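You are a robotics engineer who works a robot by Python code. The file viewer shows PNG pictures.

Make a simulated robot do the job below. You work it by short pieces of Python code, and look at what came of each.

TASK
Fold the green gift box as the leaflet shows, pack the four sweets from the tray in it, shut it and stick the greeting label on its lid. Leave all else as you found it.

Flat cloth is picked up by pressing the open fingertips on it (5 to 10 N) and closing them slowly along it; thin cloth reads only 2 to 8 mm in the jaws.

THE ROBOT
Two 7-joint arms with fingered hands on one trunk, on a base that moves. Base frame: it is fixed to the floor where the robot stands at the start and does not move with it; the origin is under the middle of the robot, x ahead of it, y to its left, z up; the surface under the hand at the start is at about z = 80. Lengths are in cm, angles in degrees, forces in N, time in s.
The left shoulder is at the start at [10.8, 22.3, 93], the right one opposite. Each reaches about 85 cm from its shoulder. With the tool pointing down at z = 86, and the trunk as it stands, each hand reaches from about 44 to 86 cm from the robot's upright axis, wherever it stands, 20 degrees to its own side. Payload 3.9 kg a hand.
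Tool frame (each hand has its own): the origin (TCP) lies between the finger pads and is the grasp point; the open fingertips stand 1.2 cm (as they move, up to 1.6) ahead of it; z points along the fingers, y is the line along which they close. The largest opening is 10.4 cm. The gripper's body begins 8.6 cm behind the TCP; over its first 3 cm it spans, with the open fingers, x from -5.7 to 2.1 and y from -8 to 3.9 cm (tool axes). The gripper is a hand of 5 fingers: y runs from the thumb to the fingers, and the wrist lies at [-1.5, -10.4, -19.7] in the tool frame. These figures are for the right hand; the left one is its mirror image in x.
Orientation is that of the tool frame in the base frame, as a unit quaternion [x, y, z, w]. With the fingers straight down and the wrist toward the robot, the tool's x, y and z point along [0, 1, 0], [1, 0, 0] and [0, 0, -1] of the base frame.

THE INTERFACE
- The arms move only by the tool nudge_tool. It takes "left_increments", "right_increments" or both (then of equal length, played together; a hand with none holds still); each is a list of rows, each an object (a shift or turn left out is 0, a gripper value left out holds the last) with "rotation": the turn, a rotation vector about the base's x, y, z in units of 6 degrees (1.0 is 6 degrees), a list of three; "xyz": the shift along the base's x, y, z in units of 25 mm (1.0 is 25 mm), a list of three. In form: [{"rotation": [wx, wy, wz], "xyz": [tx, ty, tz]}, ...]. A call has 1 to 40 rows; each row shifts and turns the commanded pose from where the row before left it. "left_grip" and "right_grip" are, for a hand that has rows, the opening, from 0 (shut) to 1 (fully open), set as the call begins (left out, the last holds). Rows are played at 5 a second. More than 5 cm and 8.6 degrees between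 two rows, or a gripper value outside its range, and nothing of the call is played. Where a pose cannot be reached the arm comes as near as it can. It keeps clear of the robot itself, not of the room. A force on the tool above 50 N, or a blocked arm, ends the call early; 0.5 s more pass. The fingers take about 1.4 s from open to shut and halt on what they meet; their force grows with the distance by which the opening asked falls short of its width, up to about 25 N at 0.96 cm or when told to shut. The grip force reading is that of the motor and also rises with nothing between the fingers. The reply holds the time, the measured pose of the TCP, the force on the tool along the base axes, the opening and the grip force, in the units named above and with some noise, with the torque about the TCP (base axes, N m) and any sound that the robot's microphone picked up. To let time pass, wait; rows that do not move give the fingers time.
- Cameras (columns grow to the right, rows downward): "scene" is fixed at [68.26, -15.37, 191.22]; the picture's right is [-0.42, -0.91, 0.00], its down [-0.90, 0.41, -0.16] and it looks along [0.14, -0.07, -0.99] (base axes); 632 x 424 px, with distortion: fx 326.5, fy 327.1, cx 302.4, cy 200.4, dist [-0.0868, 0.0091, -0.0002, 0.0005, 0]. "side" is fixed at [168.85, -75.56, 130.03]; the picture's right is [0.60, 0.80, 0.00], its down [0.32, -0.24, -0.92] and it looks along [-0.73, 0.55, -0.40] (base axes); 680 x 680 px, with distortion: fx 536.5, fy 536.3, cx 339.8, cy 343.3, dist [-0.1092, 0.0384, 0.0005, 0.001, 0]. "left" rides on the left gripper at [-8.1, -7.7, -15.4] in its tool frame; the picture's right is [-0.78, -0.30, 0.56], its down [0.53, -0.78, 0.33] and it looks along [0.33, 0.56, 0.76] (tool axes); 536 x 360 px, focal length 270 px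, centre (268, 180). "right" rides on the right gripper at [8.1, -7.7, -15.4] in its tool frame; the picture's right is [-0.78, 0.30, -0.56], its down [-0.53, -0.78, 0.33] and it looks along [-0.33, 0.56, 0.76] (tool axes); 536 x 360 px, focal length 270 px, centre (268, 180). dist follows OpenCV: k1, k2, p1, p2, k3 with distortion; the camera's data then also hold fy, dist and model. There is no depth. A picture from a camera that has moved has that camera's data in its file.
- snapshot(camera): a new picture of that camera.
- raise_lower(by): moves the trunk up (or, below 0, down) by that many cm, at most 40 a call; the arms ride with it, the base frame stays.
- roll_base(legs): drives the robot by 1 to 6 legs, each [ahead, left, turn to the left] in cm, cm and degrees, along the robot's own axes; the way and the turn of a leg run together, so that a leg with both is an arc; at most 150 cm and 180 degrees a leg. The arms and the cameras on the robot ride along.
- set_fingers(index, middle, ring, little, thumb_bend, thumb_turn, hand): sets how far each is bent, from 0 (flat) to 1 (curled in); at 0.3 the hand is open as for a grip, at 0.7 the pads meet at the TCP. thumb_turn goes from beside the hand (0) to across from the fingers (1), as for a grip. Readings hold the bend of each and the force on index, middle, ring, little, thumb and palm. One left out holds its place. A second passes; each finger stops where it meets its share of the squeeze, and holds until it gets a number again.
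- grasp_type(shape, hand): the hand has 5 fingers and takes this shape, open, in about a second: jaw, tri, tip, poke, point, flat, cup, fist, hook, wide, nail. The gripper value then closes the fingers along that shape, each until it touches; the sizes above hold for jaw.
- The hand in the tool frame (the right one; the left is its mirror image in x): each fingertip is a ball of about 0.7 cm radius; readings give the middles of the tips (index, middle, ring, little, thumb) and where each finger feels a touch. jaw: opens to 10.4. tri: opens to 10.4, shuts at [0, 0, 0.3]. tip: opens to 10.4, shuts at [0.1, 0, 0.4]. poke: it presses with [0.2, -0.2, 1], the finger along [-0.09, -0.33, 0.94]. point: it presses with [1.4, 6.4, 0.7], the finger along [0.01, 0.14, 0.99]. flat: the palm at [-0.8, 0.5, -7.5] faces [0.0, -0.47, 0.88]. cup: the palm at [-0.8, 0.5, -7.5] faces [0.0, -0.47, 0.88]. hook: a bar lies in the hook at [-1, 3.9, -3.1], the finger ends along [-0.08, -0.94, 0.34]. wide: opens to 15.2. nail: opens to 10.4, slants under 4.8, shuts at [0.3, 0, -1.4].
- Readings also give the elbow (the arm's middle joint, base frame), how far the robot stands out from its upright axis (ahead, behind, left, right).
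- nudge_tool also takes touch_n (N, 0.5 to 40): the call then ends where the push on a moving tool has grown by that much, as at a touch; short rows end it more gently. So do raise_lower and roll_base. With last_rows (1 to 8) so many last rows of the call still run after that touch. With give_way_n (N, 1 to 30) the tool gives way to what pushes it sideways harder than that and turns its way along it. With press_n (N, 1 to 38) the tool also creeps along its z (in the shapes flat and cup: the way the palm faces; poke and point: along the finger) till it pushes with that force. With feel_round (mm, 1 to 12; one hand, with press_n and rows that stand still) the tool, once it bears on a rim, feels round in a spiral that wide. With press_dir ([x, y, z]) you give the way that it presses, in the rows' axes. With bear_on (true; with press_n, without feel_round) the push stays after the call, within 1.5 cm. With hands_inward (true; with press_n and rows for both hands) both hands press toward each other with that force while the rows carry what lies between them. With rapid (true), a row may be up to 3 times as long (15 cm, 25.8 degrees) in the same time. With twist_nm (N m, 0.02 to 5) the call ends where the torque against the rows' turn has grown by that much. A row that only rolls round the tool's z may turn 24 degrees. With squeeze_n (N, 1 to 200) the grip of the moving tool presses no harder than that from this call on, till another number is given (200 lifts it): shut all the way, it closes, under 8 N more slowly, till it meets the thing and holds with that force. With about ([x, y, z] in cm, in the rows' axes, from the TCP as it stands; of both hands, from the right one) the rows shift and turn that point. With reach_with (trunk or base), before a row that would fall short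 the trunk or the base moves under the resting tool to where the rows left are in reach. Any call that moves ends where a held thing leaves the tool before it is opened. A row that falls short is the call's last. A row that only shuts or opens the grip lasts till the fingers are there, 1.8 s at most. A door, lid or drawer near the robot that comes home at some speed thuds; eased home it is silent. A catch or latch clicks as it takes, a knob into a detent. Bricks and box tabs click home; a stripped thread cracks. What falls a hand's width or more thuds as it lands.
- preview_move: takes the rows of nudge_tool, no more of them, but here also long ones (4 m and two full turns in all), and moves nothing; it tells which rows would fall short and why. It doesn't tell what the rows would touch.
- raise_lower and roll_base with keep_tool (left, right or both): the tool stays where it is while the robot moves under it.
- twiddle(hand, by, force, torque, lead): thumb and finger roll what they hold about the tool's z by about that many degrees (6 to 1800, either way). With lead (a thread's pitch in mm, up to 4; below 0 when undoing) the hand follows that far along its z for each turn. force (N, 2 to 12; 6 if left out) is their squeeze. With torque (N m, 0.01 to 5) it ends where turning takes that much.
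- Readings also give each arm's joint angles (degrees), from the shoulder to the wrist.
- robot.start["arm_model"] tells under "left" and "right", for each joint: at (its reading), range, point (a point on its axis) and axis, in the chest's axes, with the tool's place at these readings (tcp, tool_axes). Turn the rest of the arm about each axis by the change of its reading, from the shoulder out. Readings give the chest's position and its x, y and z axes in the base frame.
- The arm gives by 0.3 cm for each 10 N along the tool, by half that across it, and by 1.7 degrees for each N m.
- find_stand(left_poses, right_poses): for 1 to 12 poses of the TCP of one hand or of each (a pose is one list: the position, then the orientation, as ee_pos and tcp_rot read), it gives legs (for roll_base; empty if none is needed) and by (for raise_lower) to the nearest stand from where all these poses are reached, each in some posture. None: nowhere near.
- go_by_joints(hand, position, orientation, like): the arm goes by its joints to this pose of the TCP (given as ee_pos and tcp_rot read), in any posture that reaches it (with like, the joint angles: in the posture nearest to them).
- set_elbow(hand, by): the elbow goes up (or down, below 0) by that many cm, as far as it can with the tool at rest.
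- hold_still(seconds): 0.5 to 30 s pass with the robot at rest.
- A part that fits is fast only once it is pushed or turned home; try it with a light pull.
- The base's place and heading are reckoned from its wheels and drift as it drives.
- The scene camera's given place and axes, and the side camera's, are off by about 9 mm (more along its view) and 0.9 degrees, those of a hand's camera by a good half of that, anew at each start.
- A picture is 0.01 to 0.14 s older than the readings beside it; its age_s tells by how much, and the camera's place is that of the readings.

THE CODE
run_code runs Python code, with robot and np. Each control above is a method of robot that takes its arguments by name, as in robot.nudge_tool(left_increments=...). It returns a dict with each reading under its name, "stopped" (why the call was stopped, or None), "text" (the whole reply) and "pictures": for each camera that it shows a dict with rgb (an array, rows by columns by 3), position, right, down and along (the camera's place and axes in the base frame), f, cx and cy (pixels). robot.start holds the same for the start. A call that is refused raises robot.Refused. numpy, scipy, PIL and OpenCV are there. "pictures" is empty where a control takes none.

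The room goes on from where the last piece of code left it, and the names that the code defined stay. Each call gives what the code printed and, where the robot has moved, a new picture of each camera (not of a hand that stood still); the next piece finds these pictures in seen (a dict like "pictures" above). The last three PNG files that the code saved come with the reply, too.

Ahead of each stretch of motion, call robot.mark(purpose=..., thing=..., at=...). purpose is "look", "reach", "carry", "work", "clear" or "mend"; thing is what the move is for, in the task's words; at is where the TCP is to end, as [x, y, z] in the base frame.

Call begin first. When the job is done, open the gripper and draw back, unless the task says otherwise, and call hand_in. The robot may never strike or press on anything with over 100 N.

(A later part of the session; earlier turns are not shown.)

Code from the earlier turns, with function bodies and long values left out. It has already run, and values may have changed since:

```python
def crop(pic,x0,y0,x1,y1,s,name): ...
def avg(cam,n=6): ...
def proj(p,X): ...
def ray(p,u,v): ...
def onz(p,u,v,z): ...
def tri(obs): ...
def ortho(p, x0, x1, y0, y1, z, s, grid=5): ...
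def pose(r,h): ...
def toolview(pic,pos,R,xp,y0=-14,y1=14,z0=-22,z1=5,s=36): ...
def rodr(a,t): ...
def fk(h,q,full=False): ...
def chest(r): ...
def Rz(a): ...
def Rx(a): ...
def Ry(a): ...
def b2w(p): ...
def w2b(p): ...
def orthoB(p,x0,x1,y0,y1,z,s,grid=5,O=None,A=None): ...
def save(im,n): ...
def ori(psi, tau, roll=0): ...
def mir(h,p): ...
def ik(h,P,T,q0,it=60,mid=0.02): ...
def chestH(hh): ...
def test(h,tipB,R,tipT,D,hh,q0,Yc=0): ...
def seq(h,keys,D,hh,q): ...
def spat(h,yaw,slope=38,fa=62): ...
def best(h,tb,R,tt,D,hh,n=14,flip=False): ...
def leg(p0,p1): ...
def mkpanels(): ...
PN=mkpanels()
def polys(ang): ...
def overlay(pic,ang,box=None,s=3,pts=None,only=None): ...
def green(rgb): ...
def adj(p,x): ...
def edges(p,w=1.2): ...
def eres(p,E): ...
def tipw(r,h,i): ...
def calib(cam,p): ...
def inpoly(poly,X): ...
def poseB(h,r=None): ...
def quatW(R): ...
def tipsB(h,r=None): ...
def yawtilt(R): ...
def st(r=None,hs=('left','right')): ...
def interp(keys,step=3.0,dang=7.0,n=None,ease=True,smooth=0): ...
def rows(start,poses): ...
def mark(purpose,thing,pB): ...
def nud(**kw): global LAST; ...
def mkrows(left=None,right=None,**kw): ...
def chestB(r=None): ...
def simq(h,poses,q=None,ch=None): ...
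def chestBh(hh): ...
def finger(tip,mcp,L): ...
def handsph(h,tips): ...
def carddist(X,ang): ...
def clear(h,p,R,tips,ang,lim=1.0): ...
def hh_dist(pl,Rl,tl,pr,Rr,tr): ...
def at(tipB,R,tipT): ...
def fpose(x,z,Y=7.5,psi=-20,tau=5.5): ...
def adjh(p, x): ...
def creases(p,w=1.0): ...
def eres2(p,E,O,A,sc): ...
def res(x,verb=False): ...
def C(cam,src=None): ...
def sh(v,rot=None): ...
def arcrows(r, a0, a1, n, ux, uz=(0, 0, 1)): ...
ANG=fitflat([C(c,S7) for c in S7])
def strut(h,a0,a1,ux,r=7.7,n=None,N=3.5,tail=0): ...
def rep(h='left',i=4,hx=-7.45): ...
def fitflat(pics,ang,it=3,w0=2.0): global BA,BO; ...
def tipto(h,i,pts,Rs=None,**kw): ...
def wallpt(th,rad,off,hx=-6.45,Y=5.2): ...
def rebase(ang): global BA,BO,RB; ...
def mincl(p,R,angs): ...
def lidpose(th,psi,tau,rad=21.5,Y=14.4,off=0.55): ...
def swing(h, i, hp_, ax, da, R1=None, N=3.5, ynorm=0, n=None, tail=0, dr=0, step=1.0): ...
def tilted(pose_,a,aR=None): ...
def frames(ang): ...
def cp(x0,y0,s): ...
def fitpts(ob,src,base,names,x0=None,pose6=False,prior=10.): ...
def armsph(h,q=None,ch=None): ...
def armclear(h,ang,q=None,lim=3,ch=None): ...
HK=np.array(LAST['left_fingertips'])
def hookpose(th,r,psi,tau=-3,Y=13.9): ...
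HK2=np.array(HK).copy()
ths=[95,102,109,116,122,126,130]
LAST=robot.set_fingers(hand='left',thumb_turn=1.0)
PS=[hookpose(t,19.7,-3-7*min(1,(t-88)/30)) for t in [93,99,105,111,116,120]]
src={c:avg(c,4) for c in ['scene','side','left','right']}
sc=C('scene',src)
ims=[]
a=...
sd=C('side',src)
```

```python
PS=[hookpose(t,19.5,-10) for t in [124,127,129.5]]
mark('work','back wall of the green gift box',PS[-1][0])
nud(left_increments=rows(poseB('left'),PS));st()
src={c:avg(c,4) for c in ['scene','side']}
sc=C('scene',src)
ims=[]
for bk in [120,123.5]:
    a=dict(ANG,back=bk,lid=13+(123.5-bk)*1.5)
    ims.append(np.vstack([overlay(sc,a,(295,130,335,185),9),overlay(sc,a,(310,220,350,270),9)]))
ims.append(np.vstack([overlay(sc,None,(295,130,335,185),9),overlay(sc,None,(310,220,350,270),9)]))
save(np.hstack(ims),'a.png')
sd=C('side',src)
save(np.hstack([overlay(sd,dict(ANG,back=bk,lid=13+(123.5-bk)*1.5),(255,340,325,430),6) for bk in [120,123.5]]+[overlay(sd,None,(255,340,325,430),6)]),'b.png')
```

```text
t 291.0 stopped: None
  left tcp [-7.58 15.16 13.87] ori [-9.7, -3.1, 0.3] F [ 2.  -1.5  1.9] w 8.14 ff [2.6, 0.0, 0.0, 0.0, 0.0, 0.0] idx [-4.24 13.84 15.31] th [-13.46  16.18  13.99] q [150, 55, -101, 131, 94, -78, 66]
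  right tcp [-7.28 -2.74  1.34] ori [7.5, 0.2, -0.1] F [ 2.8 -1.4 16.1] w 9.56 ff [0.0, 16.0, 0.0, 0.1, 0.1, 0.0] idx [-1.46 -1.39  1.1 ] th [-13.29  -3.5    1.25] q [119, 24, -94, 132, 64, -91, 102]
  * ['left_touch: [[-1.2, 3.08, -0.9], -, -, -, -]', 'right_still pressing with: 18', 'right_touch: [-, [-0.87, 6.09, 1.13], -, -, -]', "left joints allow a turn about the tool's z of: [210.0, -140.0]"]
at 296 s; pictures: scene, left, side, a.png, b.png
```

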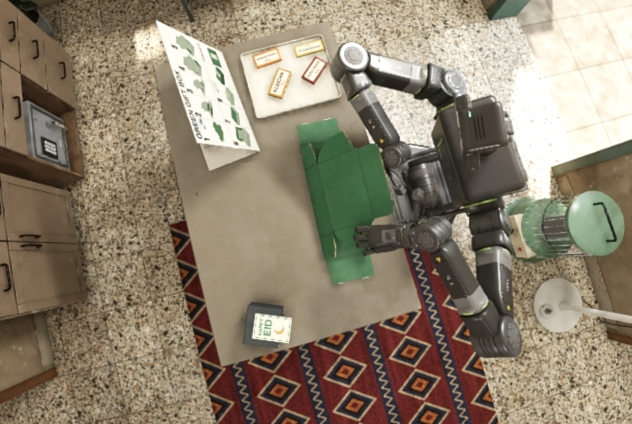

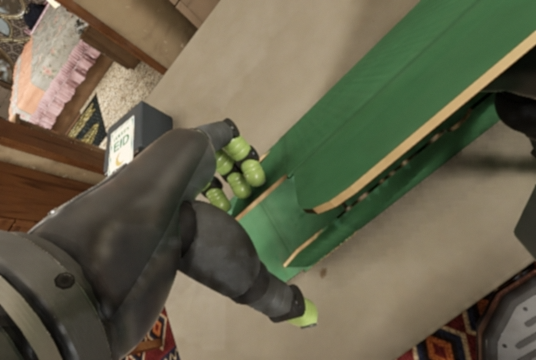

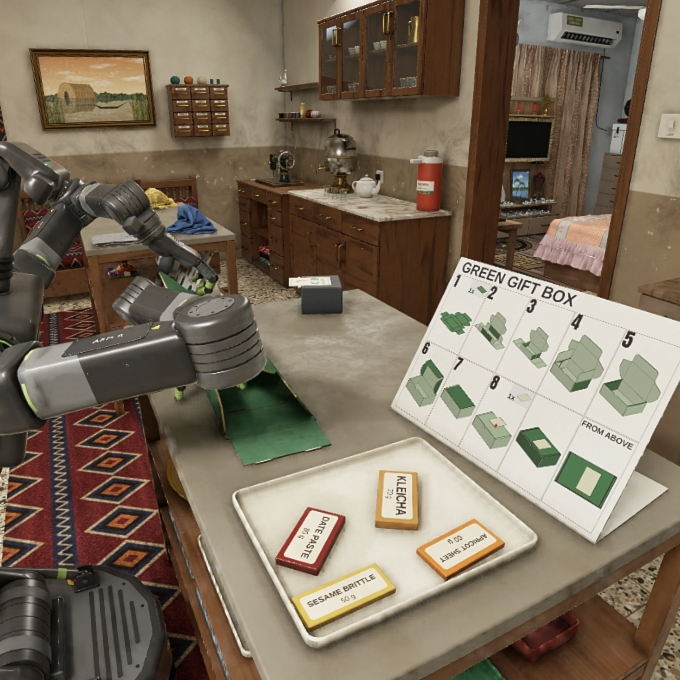

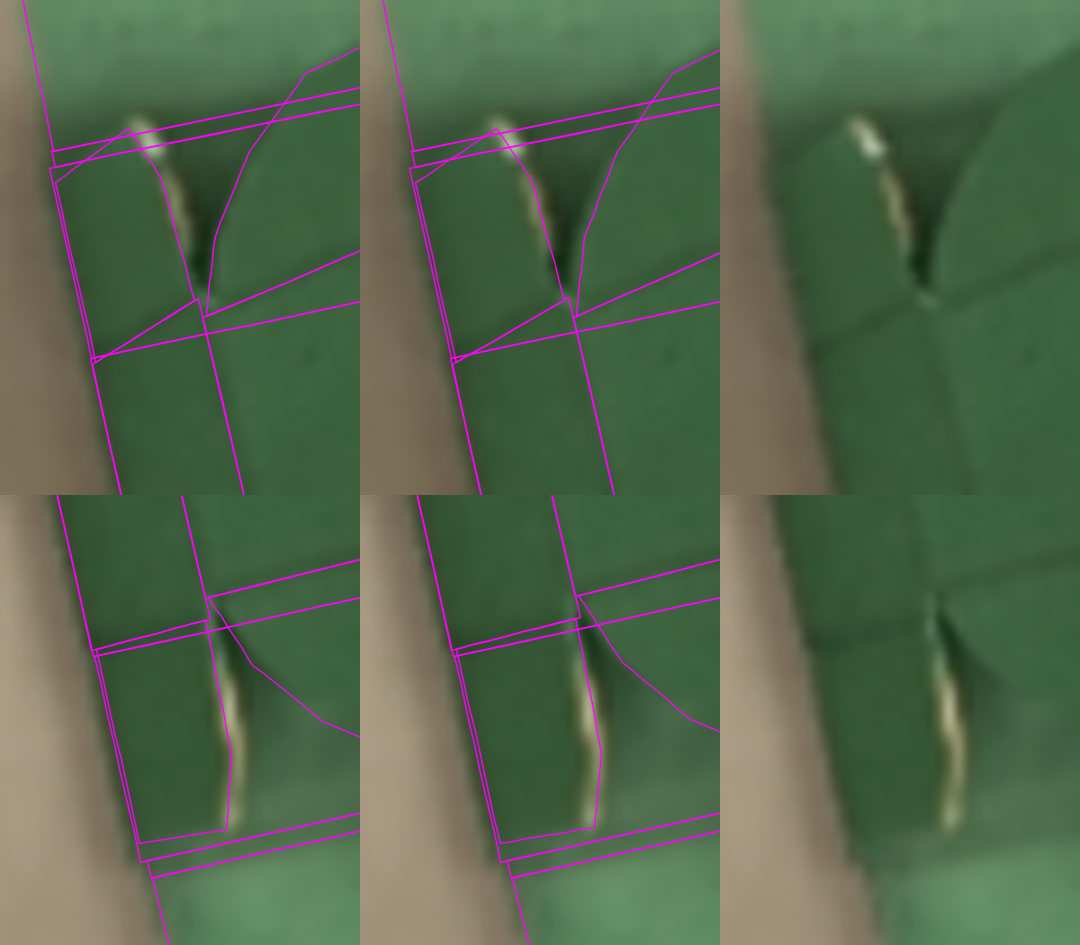

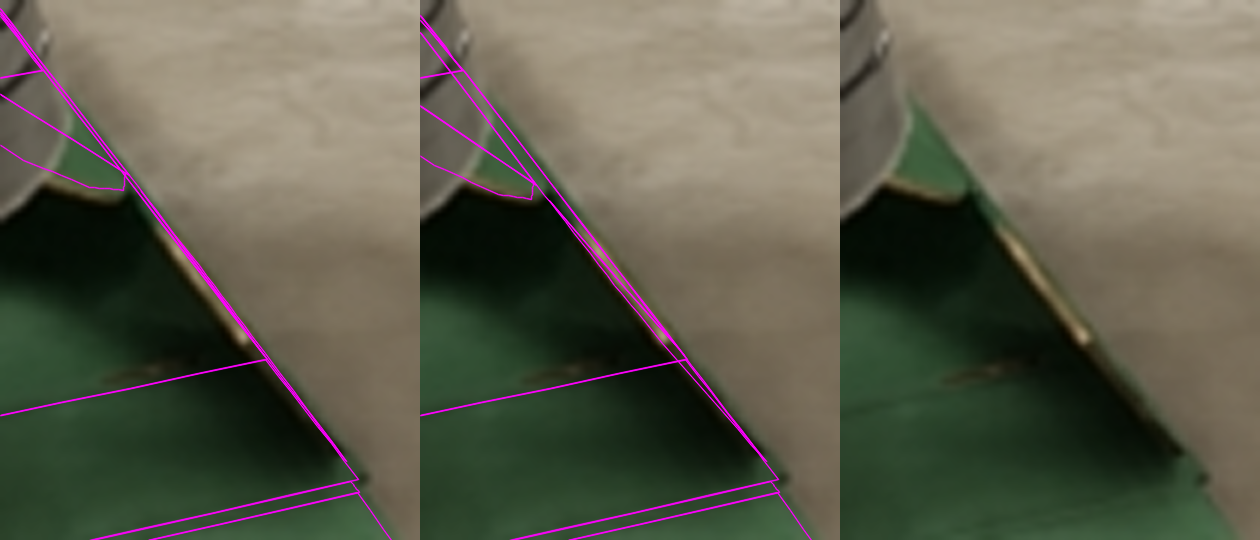

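```python
PS=[hookpose(t,19.6,-10+7*min(1,(129-t)/45),Y=y) for t,y in [(125,13.9),(118,13.9),(110,13.9),(102,13.9),(95,13.9),(89,14.0),(84,14.4),(81,15.0)]]
mark('clear','back wall of the green gift box',PS[-1][0])
nud(left_increments=rows(poseB('left'),PS));st()
src={c:avg(c,4) for c in ['scene','side','left','right']}
a=dict(ANG,back=88,lid=0)
save(overlay(C('side',src),a,(170,200,350,480),4),'a.png')
save(overlay(C('scene',src),a,(270,100,410,300),5),'b.png')
save(np.vstack([overlay(C('left',src),a,None,2),overlay(C('right',src),a,None,2)]),'c.png')
```

```text
t 298.7 stopped: None
  left tcp [ 7.53 15.84 17.95] ori [-3.7, -3.5, -0.3] F [ 0.1 -0.2 -0.5] w 8.04 ff [0.1, 0.0, 0.0, 0.0, 0.0, 0.0] idx [10.8  14.81 19.27] th [ 1.57 16.25 18.12] q [144, 41, -103, 97, 93, -77, 51]
  right tcp [-7.16 -2.87  1.31] ori [7.7, 0.6, -0.2] F [ 0.3 -1.4 19.1] w 9.55 ff [0.1, 19.0, 0.0, 0.0, 0.0, 0.0] idx [-1.34 -1.5   1.11] th [-13.16  -3.63   1.18] q [119, 24, -94, 132, 63, -92, 103]
  * ['right_still pressing with: 18', 'right_touch: [-, [-0.9, 6.2, 1.04], -, -, -]', "left joints allow a turn about the tool's z of: [120.0, -110.0]", 'the right forearm leant on something, up to 8 N']
at 308 s; pictures: scene, left, side, a.png, b.png, c.png
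```

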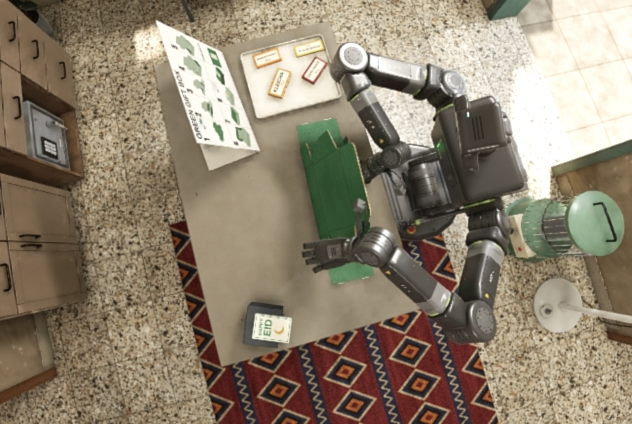

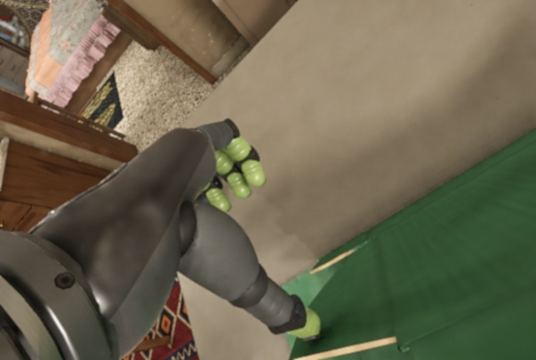

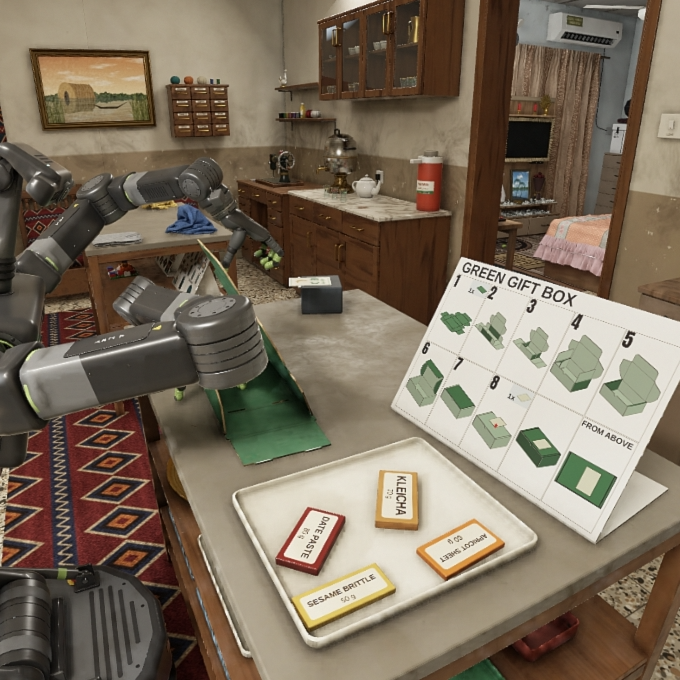

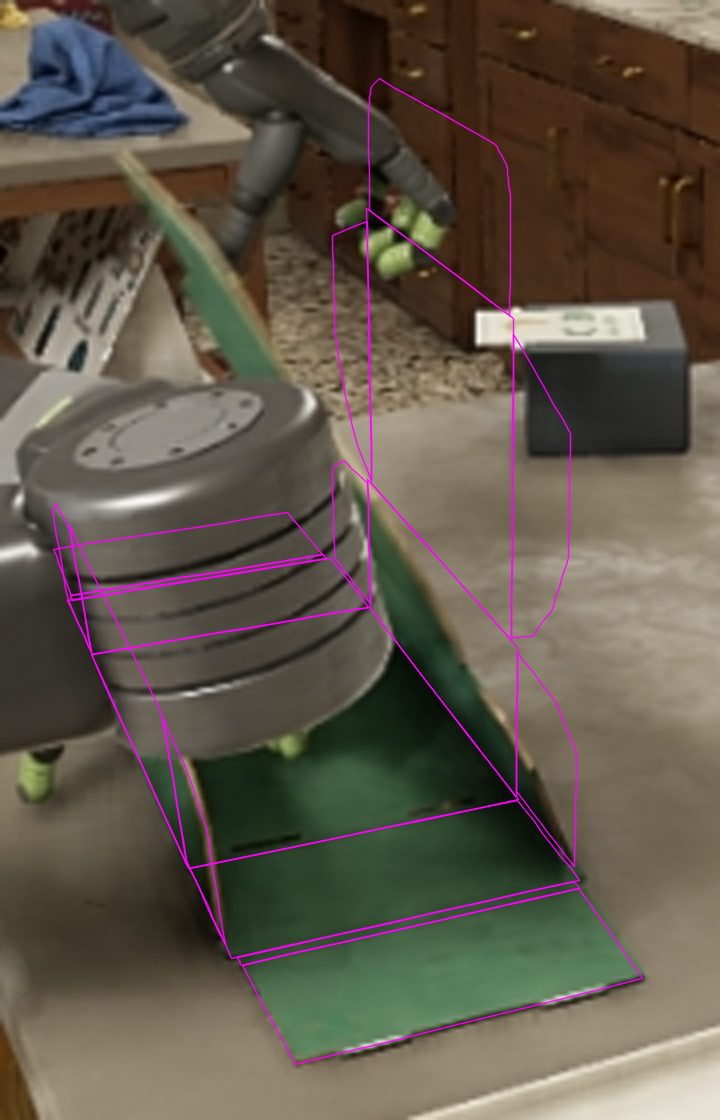

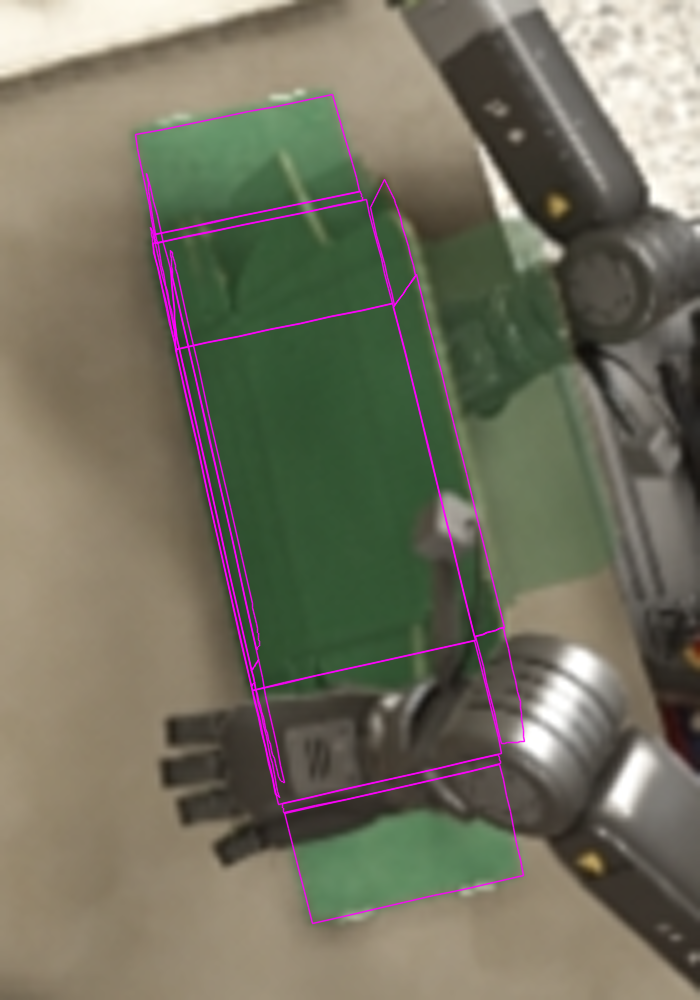

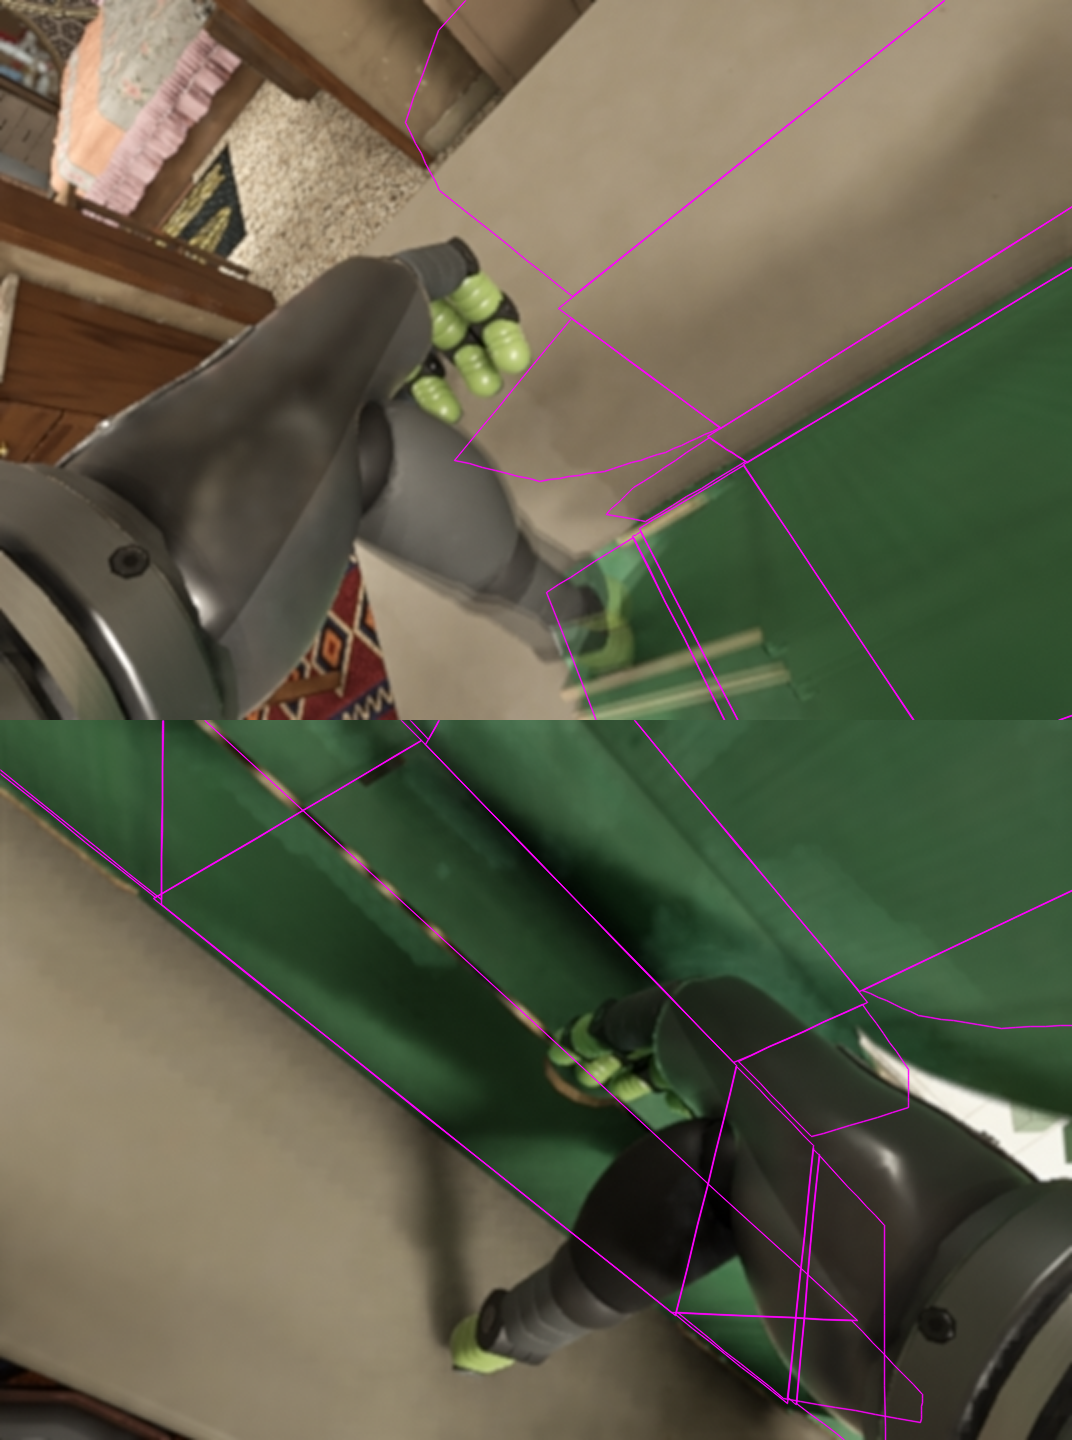

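```python
src={c:avg(c,4) for c in ['scene','side','left','right']}
r=robot.snapshot(camera='scene');st(r) if 'left_force' in r else print(r.keys())
a=dict(ANG,back=106,lid=8)
save(overlay(C('side',src),a,(170,200,350,480),4),'a.png')
save(overlay(C('scene',src),a,(270,100,410,300),5),'b.png')
save(np.vstack([overlay(C('left',src),a,None,2),overlay(C('right',src),a,None,2)]),'c.png')
```

```text
dict_keys(['stopped', 'text', 'taken', 'pictures'])
at 319 s; pictures: a.png, b.png, c.png
```

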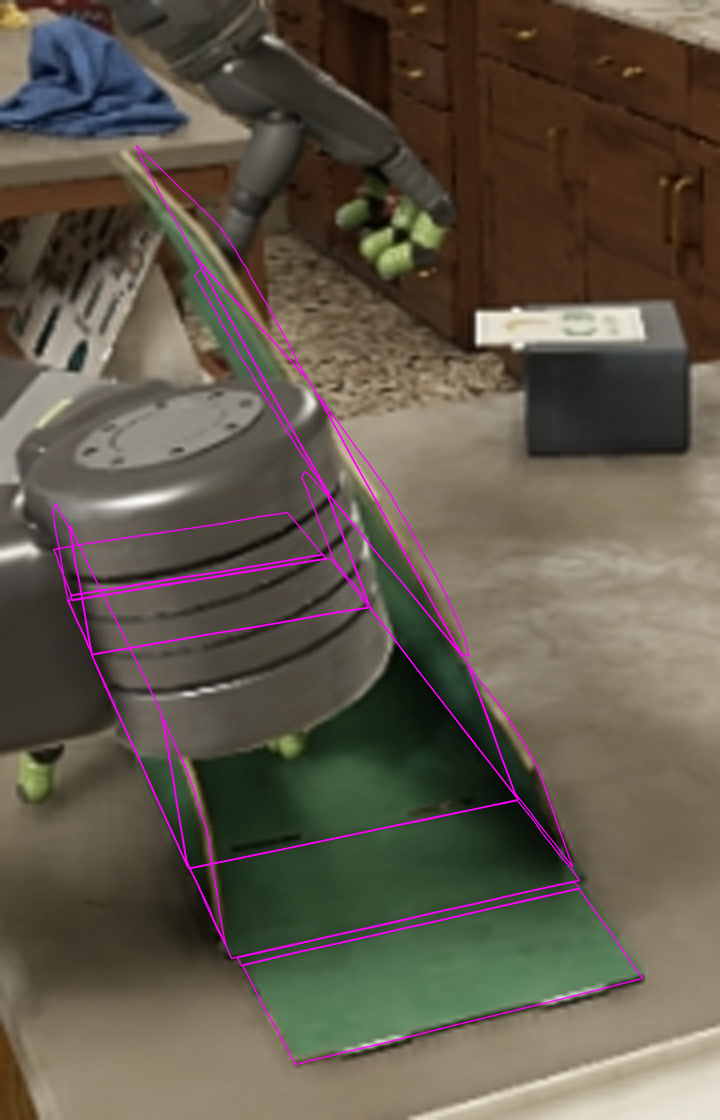

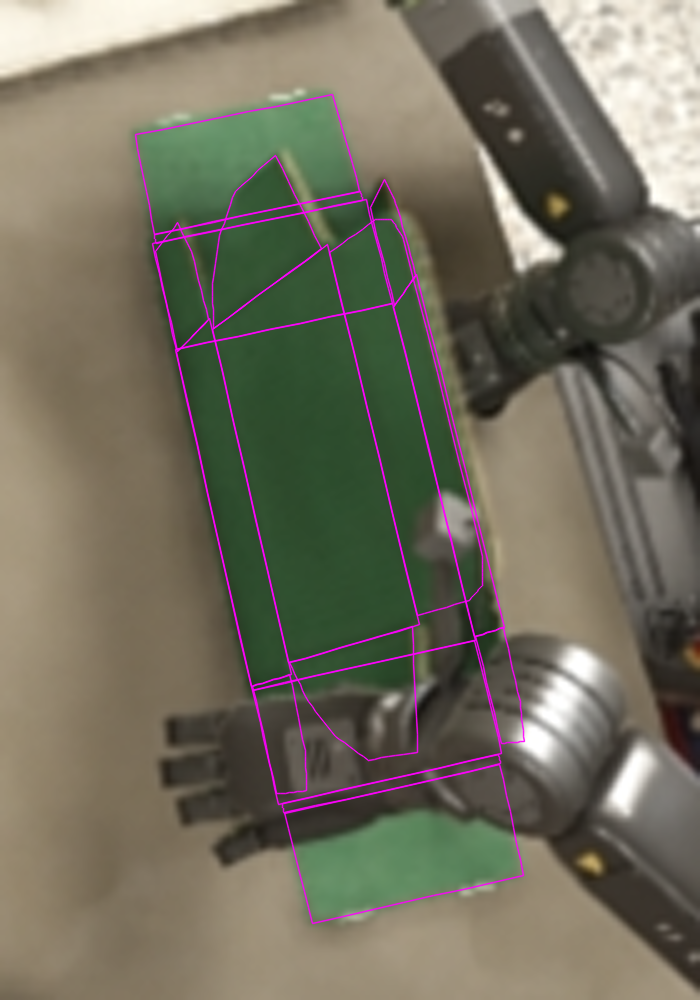

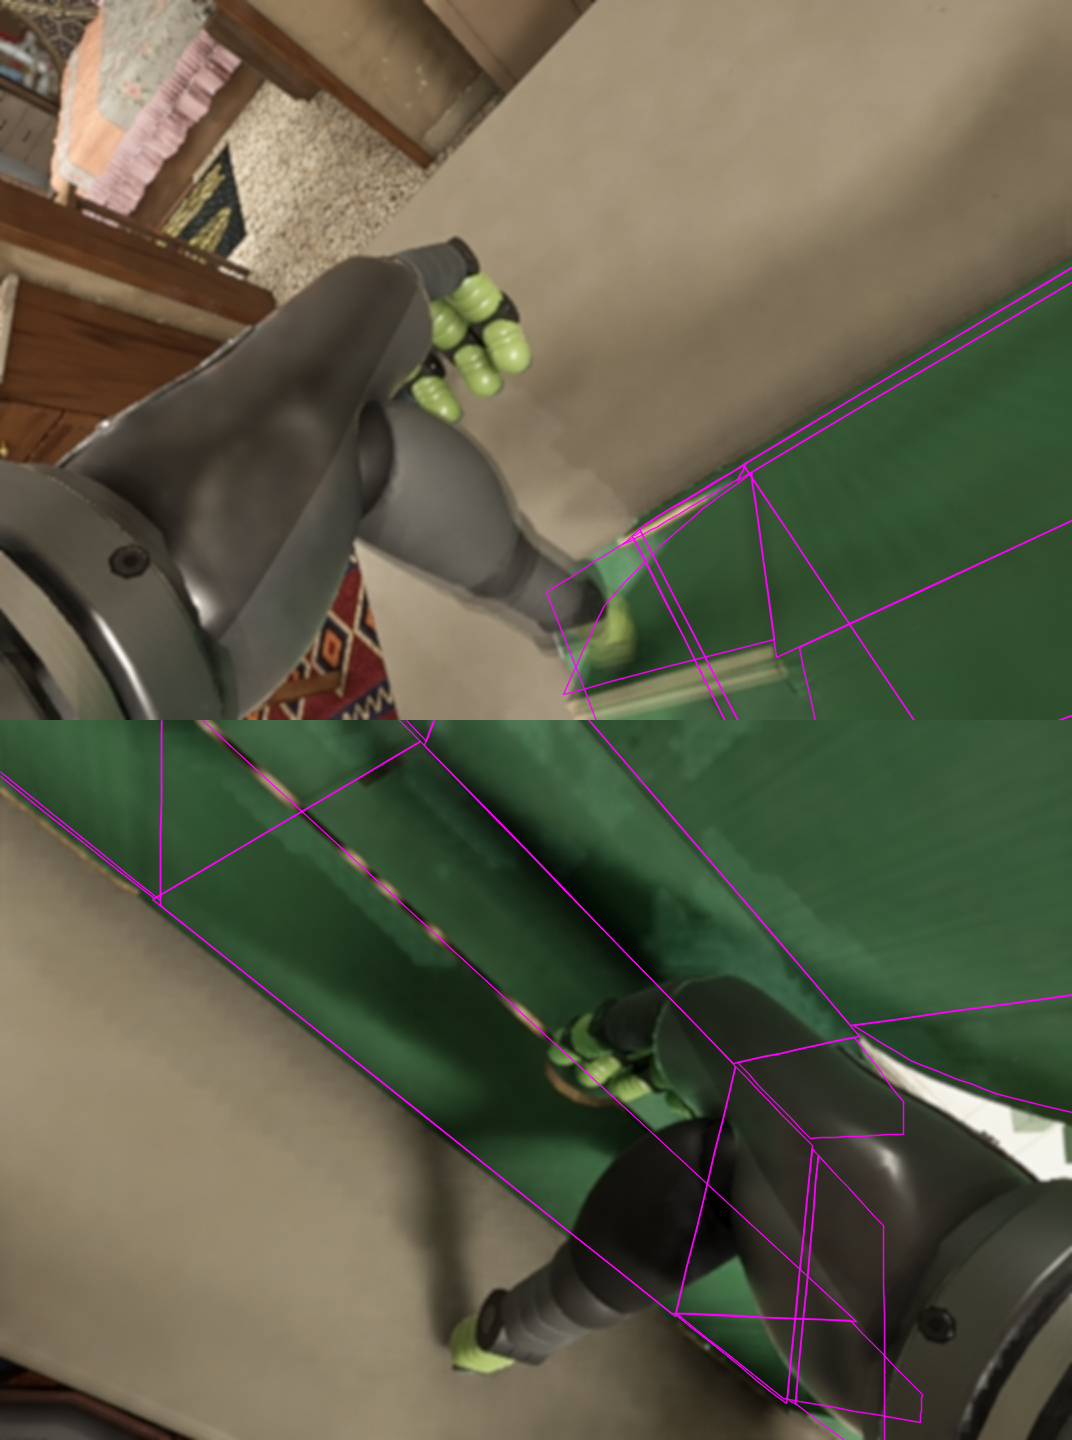

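```python
TL=np.array(LAST['left_fingertips'])
keys=[(np.array([11.5,17.3,19.0]),ori(-4,-3,0)),(np.array([13.0,21,19.0]),ori(-4,-2,-8)),(np.array([9,26,15.0]),ori(-5,0,-25)),(np.array([4,25,10.0]),ori(-5,0,-40))]
args,PS=mkrows(left=keys,smooth=1,step=2.5)
a=dict(ANG,back=89,lid=0)
for (p,R),q in zip(PS['left'],simq('left',PS['left'])):
    print(np.round(p,1),q,clear('left',p,R,TL,a,1.0),armclear('left',a,q[0]))
for roll in [-30,-45,-60]:
  for psi in [0,-15]:
    P2=[(np.array([0,y,4.0]),ori(psi,0,roll)) for y in [22,17,13,9.8]]
    q0=simq('left',PS['left'])[-1][0]
    print(roll,psi,[(q,armclear('left',a,q[0])) for q in simq('left',P2,q0)][1::2])
print(robot.start['arm_model']['left'] if 0 else [j['range'] for j in robot.start['arm_model']['left']['joints']] if isinstance(robot.start['arm_model']['left'],dict) and 'joints' in robot.start['arm_model']['left'] else robot.start['arm_model']['left'])
```

```text
[ 8.8 16.3 18.3] ([139, 40, -97, 92, 91, -80, 48], 0.0, 0) [] []
[10.5 17.2 18.7] ([136, 39, -94, 88, 89, -82, 44], 0.0, 0) [] []
[11.9 18.7 18.9] ([133, 41, -90, 85, 89, -81, 41], 0.0, 0) [] []
[12.4 20.6 18.7] ([130, 44, -86, 83, 90, -80, 38], 0.0, 0) [] []
[11.9 22.3 17.9] ([126, 49, -82, 85, 91, -77, 37], 0.0, 0) [] []
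[10.7 23.9 16.7] ([122, 54, -79, 89, 94, -75, 36], 0.0, 0) [] []
[ 9.4 25.1 15.4] ([118, 60, -76, 92, 97, -71, 36], 0.0, 0) [] []
[ 8.  25.6 14. ] ([113, 64, -73, 95, 100, -67, 35], 0.0, 0) [] []
[ 6.4 25.5 12.4] ([108, 69, -71, 99, 103, -63, 35], 0.0, 0) [] []
[ 5.  25.2 11. ] ([103, 72, -70, 102, 107, -58, 35], 0.0, 0) [] []
[ 4. 25. 10.] ([100, 75, -68, 105, 108, -55, 34], 0.0, 0) [] []
-30 0 [(([98, 71, -73, 126, 75, -56, 68], 0.0, 0), []), (([98, 58, -73, 128, 65, -63, 83], 0.0, 0), [])]
-30 -15 [(([96, 69, -71, 118, 93, -54, 42], 0.0, 0), []), (([97, 59, -72, 121, 81, -56, 58], 0.0, 0), [])]
-45 0 [(([91, 77, -72, 124, 85, -39, 63], 0.0, 0), []), (([91, 65, -72, 128, 67, -45, 83], 0.0, 0), [])]
-45 -15 [(([89, 73, -69, 114, 110, -44, 31], 0.0, 0), []), (([91, 63, -71, 118, 94, -43, 50], 0.0, 0), [])]
-60 0 [(([84, 80, -73, 121, 106, -23, 46], 0.0, 0), []), (([86, 70, -75, 126, 71, -25, 83], 0.0, 0), [])]
-60 -15 [(([78, 73, -65, 109, 131, -39, 16], 0.0, 0), []), (([81, 65, -67, 115, 113, -33, 35], 0.0, 0), [])]
{'at': [122.88, 10.9, -47.89, 75.0, 53.69, -115.37, 46.47], 'range': [[-66.0, 170.0], [-23.0, 147.0], [-147.0, 147.0], [2.0, 144.0], [-164.0, 164.0], [-115.0, 115.0], [-172.0, 172.0]], 'point': [[3.91, 15.49, -0.55], [3.92, 22.44, -0.56], [12.01, 24.31, 4.7], [30.39, 27.2, 18.25], [31.84, 21.61, 26.27], [31.29, 8.17, 41.83], [35.93, 8.17, 38.87]], 'axis': [[-0.0005, -1.0, 0.0014], [-0.5454, 0.0015, 0.8382], [-0.8231, -0.1895, -0.5353], [0.5106, -0.6594, -0.5517], [0.0269, 0.6536, -0.7564], [-0.3901, -0.6898, -0.61], [-0.8431, 0.0013, 0.5377]], 'slides': [False, False, False, False, False, False, False], 'tcp': [47.97, 6.64, 27.0], 'tool_axes': [[0.0003, 1.0, -0.0019], [0.9368, 0.0004, 0.3497], [0.3497, -0.0019, -0.9368]]}
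at 319 s; pictures: none, as the robot has not moved
```

```python
keys=[(np.array([11.5,17.3,19.0]),ori(-4,-3,0)),(np.array([12.5,21,19.0]),ori(-4,-2,-8)),(np.array([8,26,15.0]),ori(-3,0,-25)),(np.array([2,25,8.0]),ori(0,0,-45))]
args,PS=mkrows(left=keys,smooth=1,step=2.6)
mark('reach','left ears of the green gift box',keys[-1][0])
nud(**args)
LAST=robot.grasp_type(shape='wide',hand='left');st()
WIDE={'left':np.array(LAST['left_fingertips'])};print(WIDE, LAST['left_finger bends'] if 'left_finger bends' in LAST else [k for k in LAST])
src={c:avg(c,4) for c in ['scene','side','left','right']}
a=dict(ANG,back=89,lid=0)
save(overlay(C('side',src),a,(170,200,350,480),4),'a.png')
save(overlay(C('scene',src),a,(270,100,410,300),5),'b.png')
save(np.vstack([overlay(C('left',src),a,None,2),overlay(C('right',src),a,None,2)]),'c.png')
```

```text
t 323.3 stopped: None
  left tcp [ 1.93 25.17  7.97] ori [0.9, -0.7, -45.0] F [-0.   0.1 -0.4] w 15.21 ff [0.0, 0.0, 0.1, 0.1, 0.1, 0.0] idx [ 9.94 25.87  9.25] th [-6.36 26.13  8.97] q [120, 82, -98, 113, 111, -41, 38]
  right tcp [-7.26 -2.85  1.33] ori [7.4, 0.3, -0.1] F [ 1.7 -2.  18.2] w 9.58 ff [0.0, 18.2, 0.1, 0.0, 0.0, 0.0] idx [-1.43 -1.5   1.11] th [-13.26  -3.59   1.22] q [119, 24, -94, 132, 63, -91, 103]
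  * ['right_still pressing with: 18', 'right_touch: [-, [-0.86, 6.19, 1.09], -, -, -]']
{'left': array([[-0.5 ,  8.01, -1.38],
       [ 1.1 ,  8.12, -1.35],
       [ 2.7 ,  7.93, -1.36],
       [ 4.74,  7.4 , -3.33],
       [ 0.07, -8.28, -1.41]])} ['stopped', 'text', 't', 'left_ee_pos', 'left_tcp_rot', 'left_force', 'left_moment', 'left_gripper_width', 'left_finger_force', 'left_shape', 'left_bend', 'left_finger forces', 'left_fingertips', 'left_joint angles', 'left_elbow', 'right_ee_pos', 'right_tcp_rot', 'right_force', 'right_still pressing with', 'right_moment', 'right_gripper_width', 'right_finger_force', 'right_shape', 'right_bend', 'right_finger forces', 'right_fingertips', 'right_touch', 'right_joint angles', 'right_elbow', 'trunk travel left (down, up)', 'robot x, y, heading', 'stands out', 'chest position', 'chest axes', 'pictures']
at 332 s; pictures: scene, left, side, a.png, b.png, c.png
```

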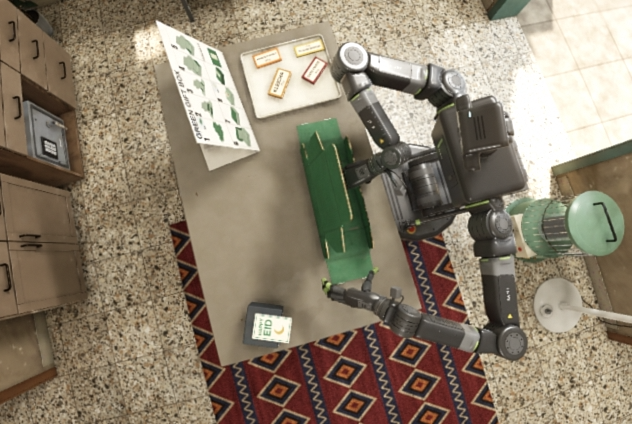

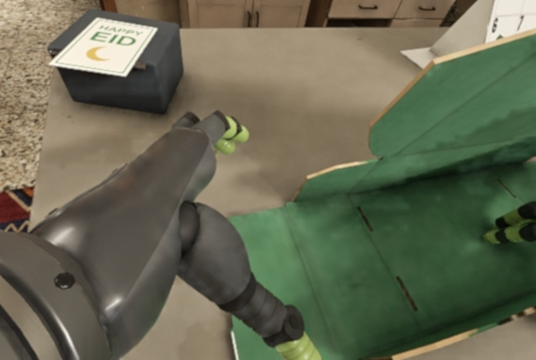

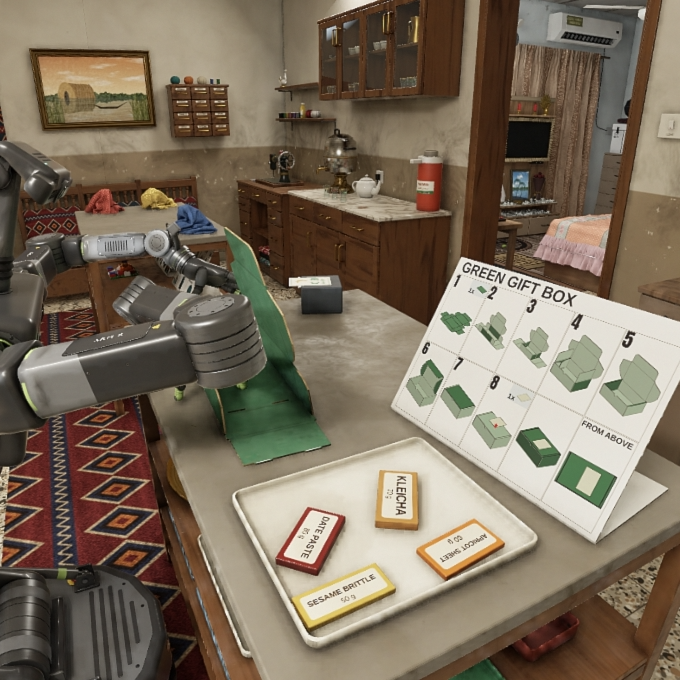

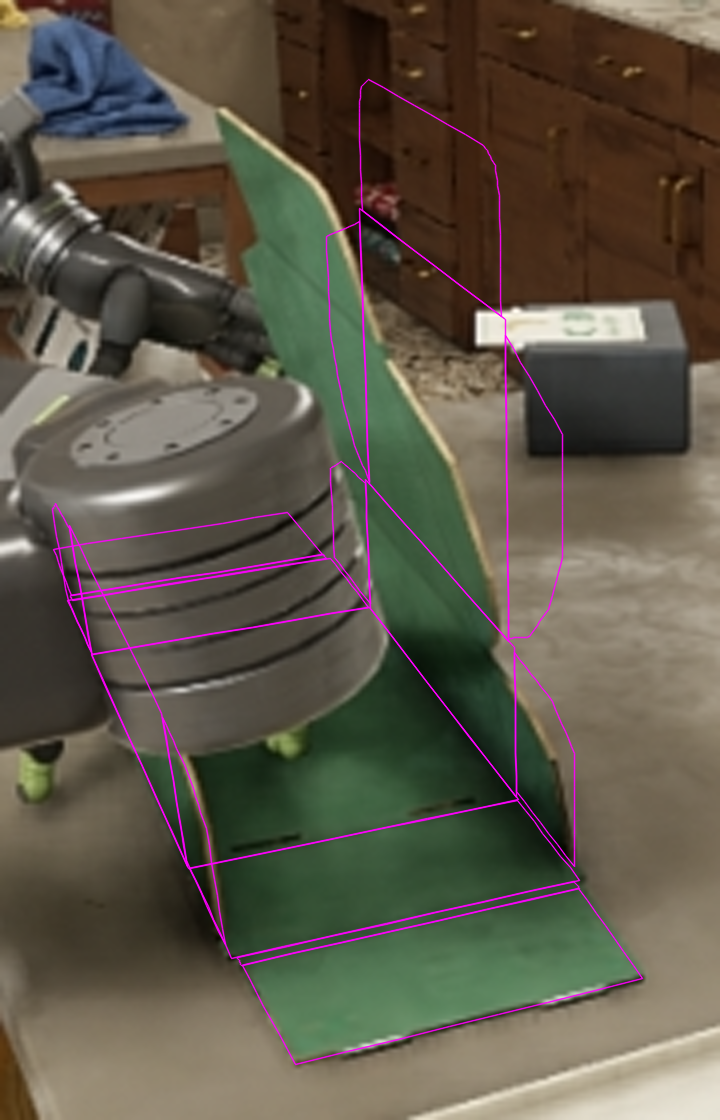

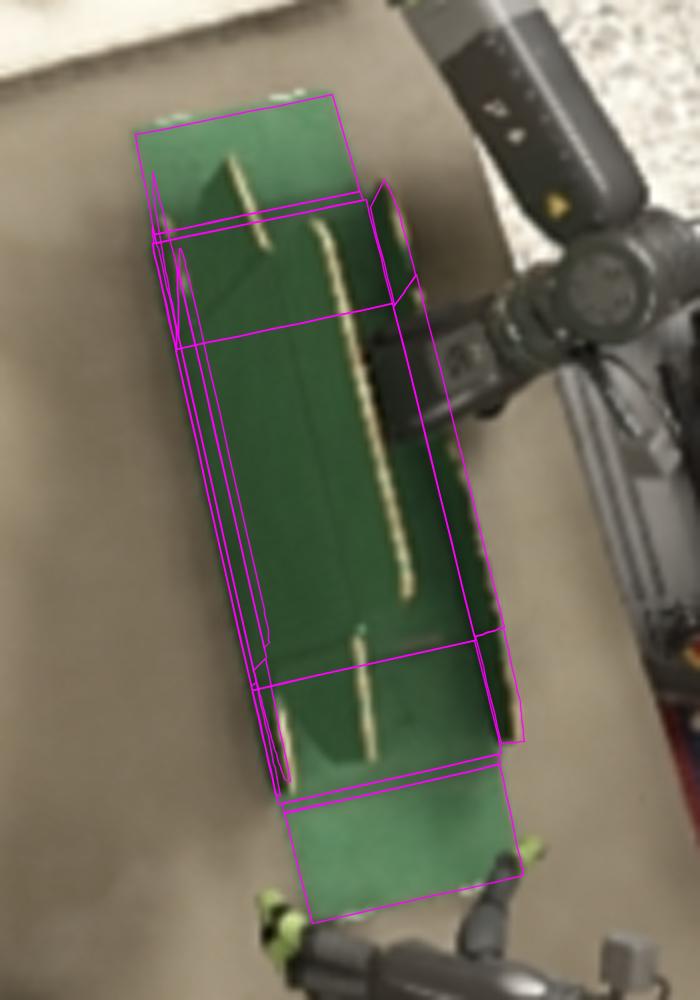

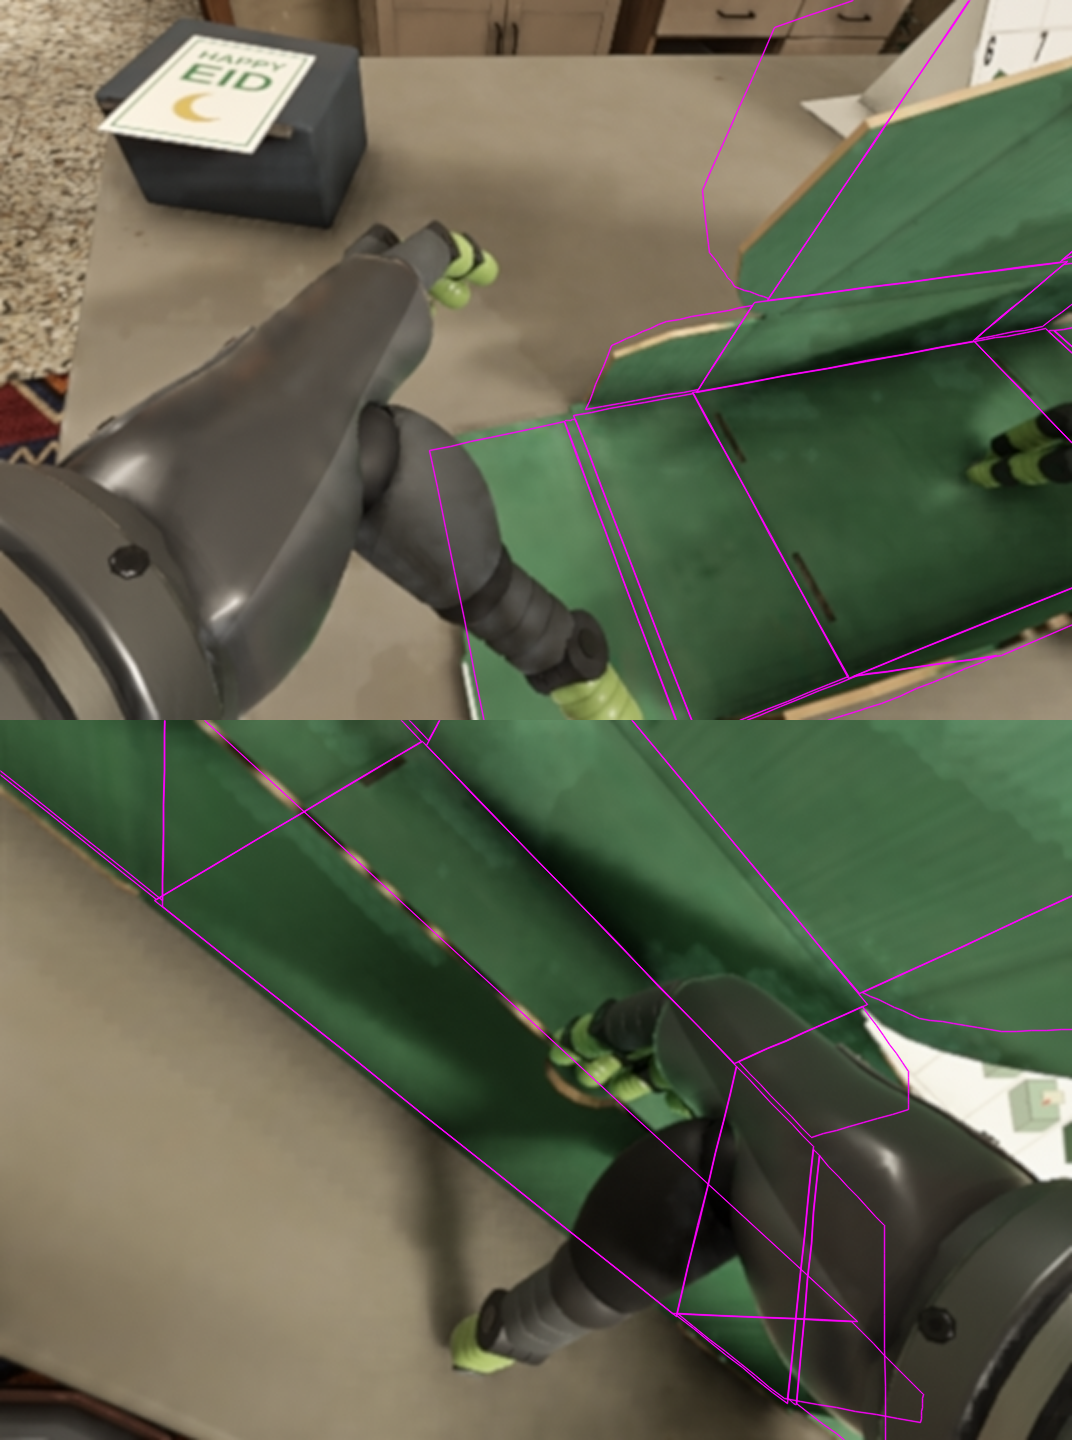

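```python
s_=cp(170,200,4);c_=cp(270,100,5);l_=cp(0,0,2)
ob=[('side','ebR',(13.7,-19.15),s_(555,762)),('side','dustR',(27.75,-17.85),s_(452,462)),('side','dustR',(30.1,-11.05),s_(388,362)),
('scene','dustR',(27.75,-17.85),c_(232,155)),('scene','dustR',(30.1,-11.05),c_(268,250)),('scene','dustL',(27.75,17.85),c_(374,762)),('scene','dustL',(30.1,11.05),c_(359,638)),
('scene','ebL',(13.7,19.15),c_(292,793)),('scene','tuck',(37.3,10),c_(408,590)),('scene','tuck',(37.3,-10),c_(322,226)),('side','tuck',(37.3,10),s_(221,109)),
('left','ebL',(13.7,19.15),l_(613,356)),('left','dustL',(27.75,17.85),l_(868,124)),('left','dustL',(22.3,17.85),l_(742,250))]
a=fitpts(ob,src,dict(ANG,back=95,lid=12,tuck=0),['back','lid','tuck'],prior=30)
save(np.hstack([overlay(C('side',src),a,(190,210,350,450),4),overlay(C('scene',src),a,(280,110,400,302),5)]),'a.png')
save(overlay(C('left',src),a,None,2),'c.png')
print(LAST['left_bend'],LAST['right_bend'])
```

```text
rms 1.16 {'back': np.float64(96.9), 'lid': np.float64(8.8), 'tuck': np.float64(-0.3)} []
[0.16, 0.17, 0.16, 0.06, 0.0, 1.0] [0.3, 0.3, 0.3, 0.31, 0.34, 0.97]
at 332 s; pictures: a.png, c.png
```

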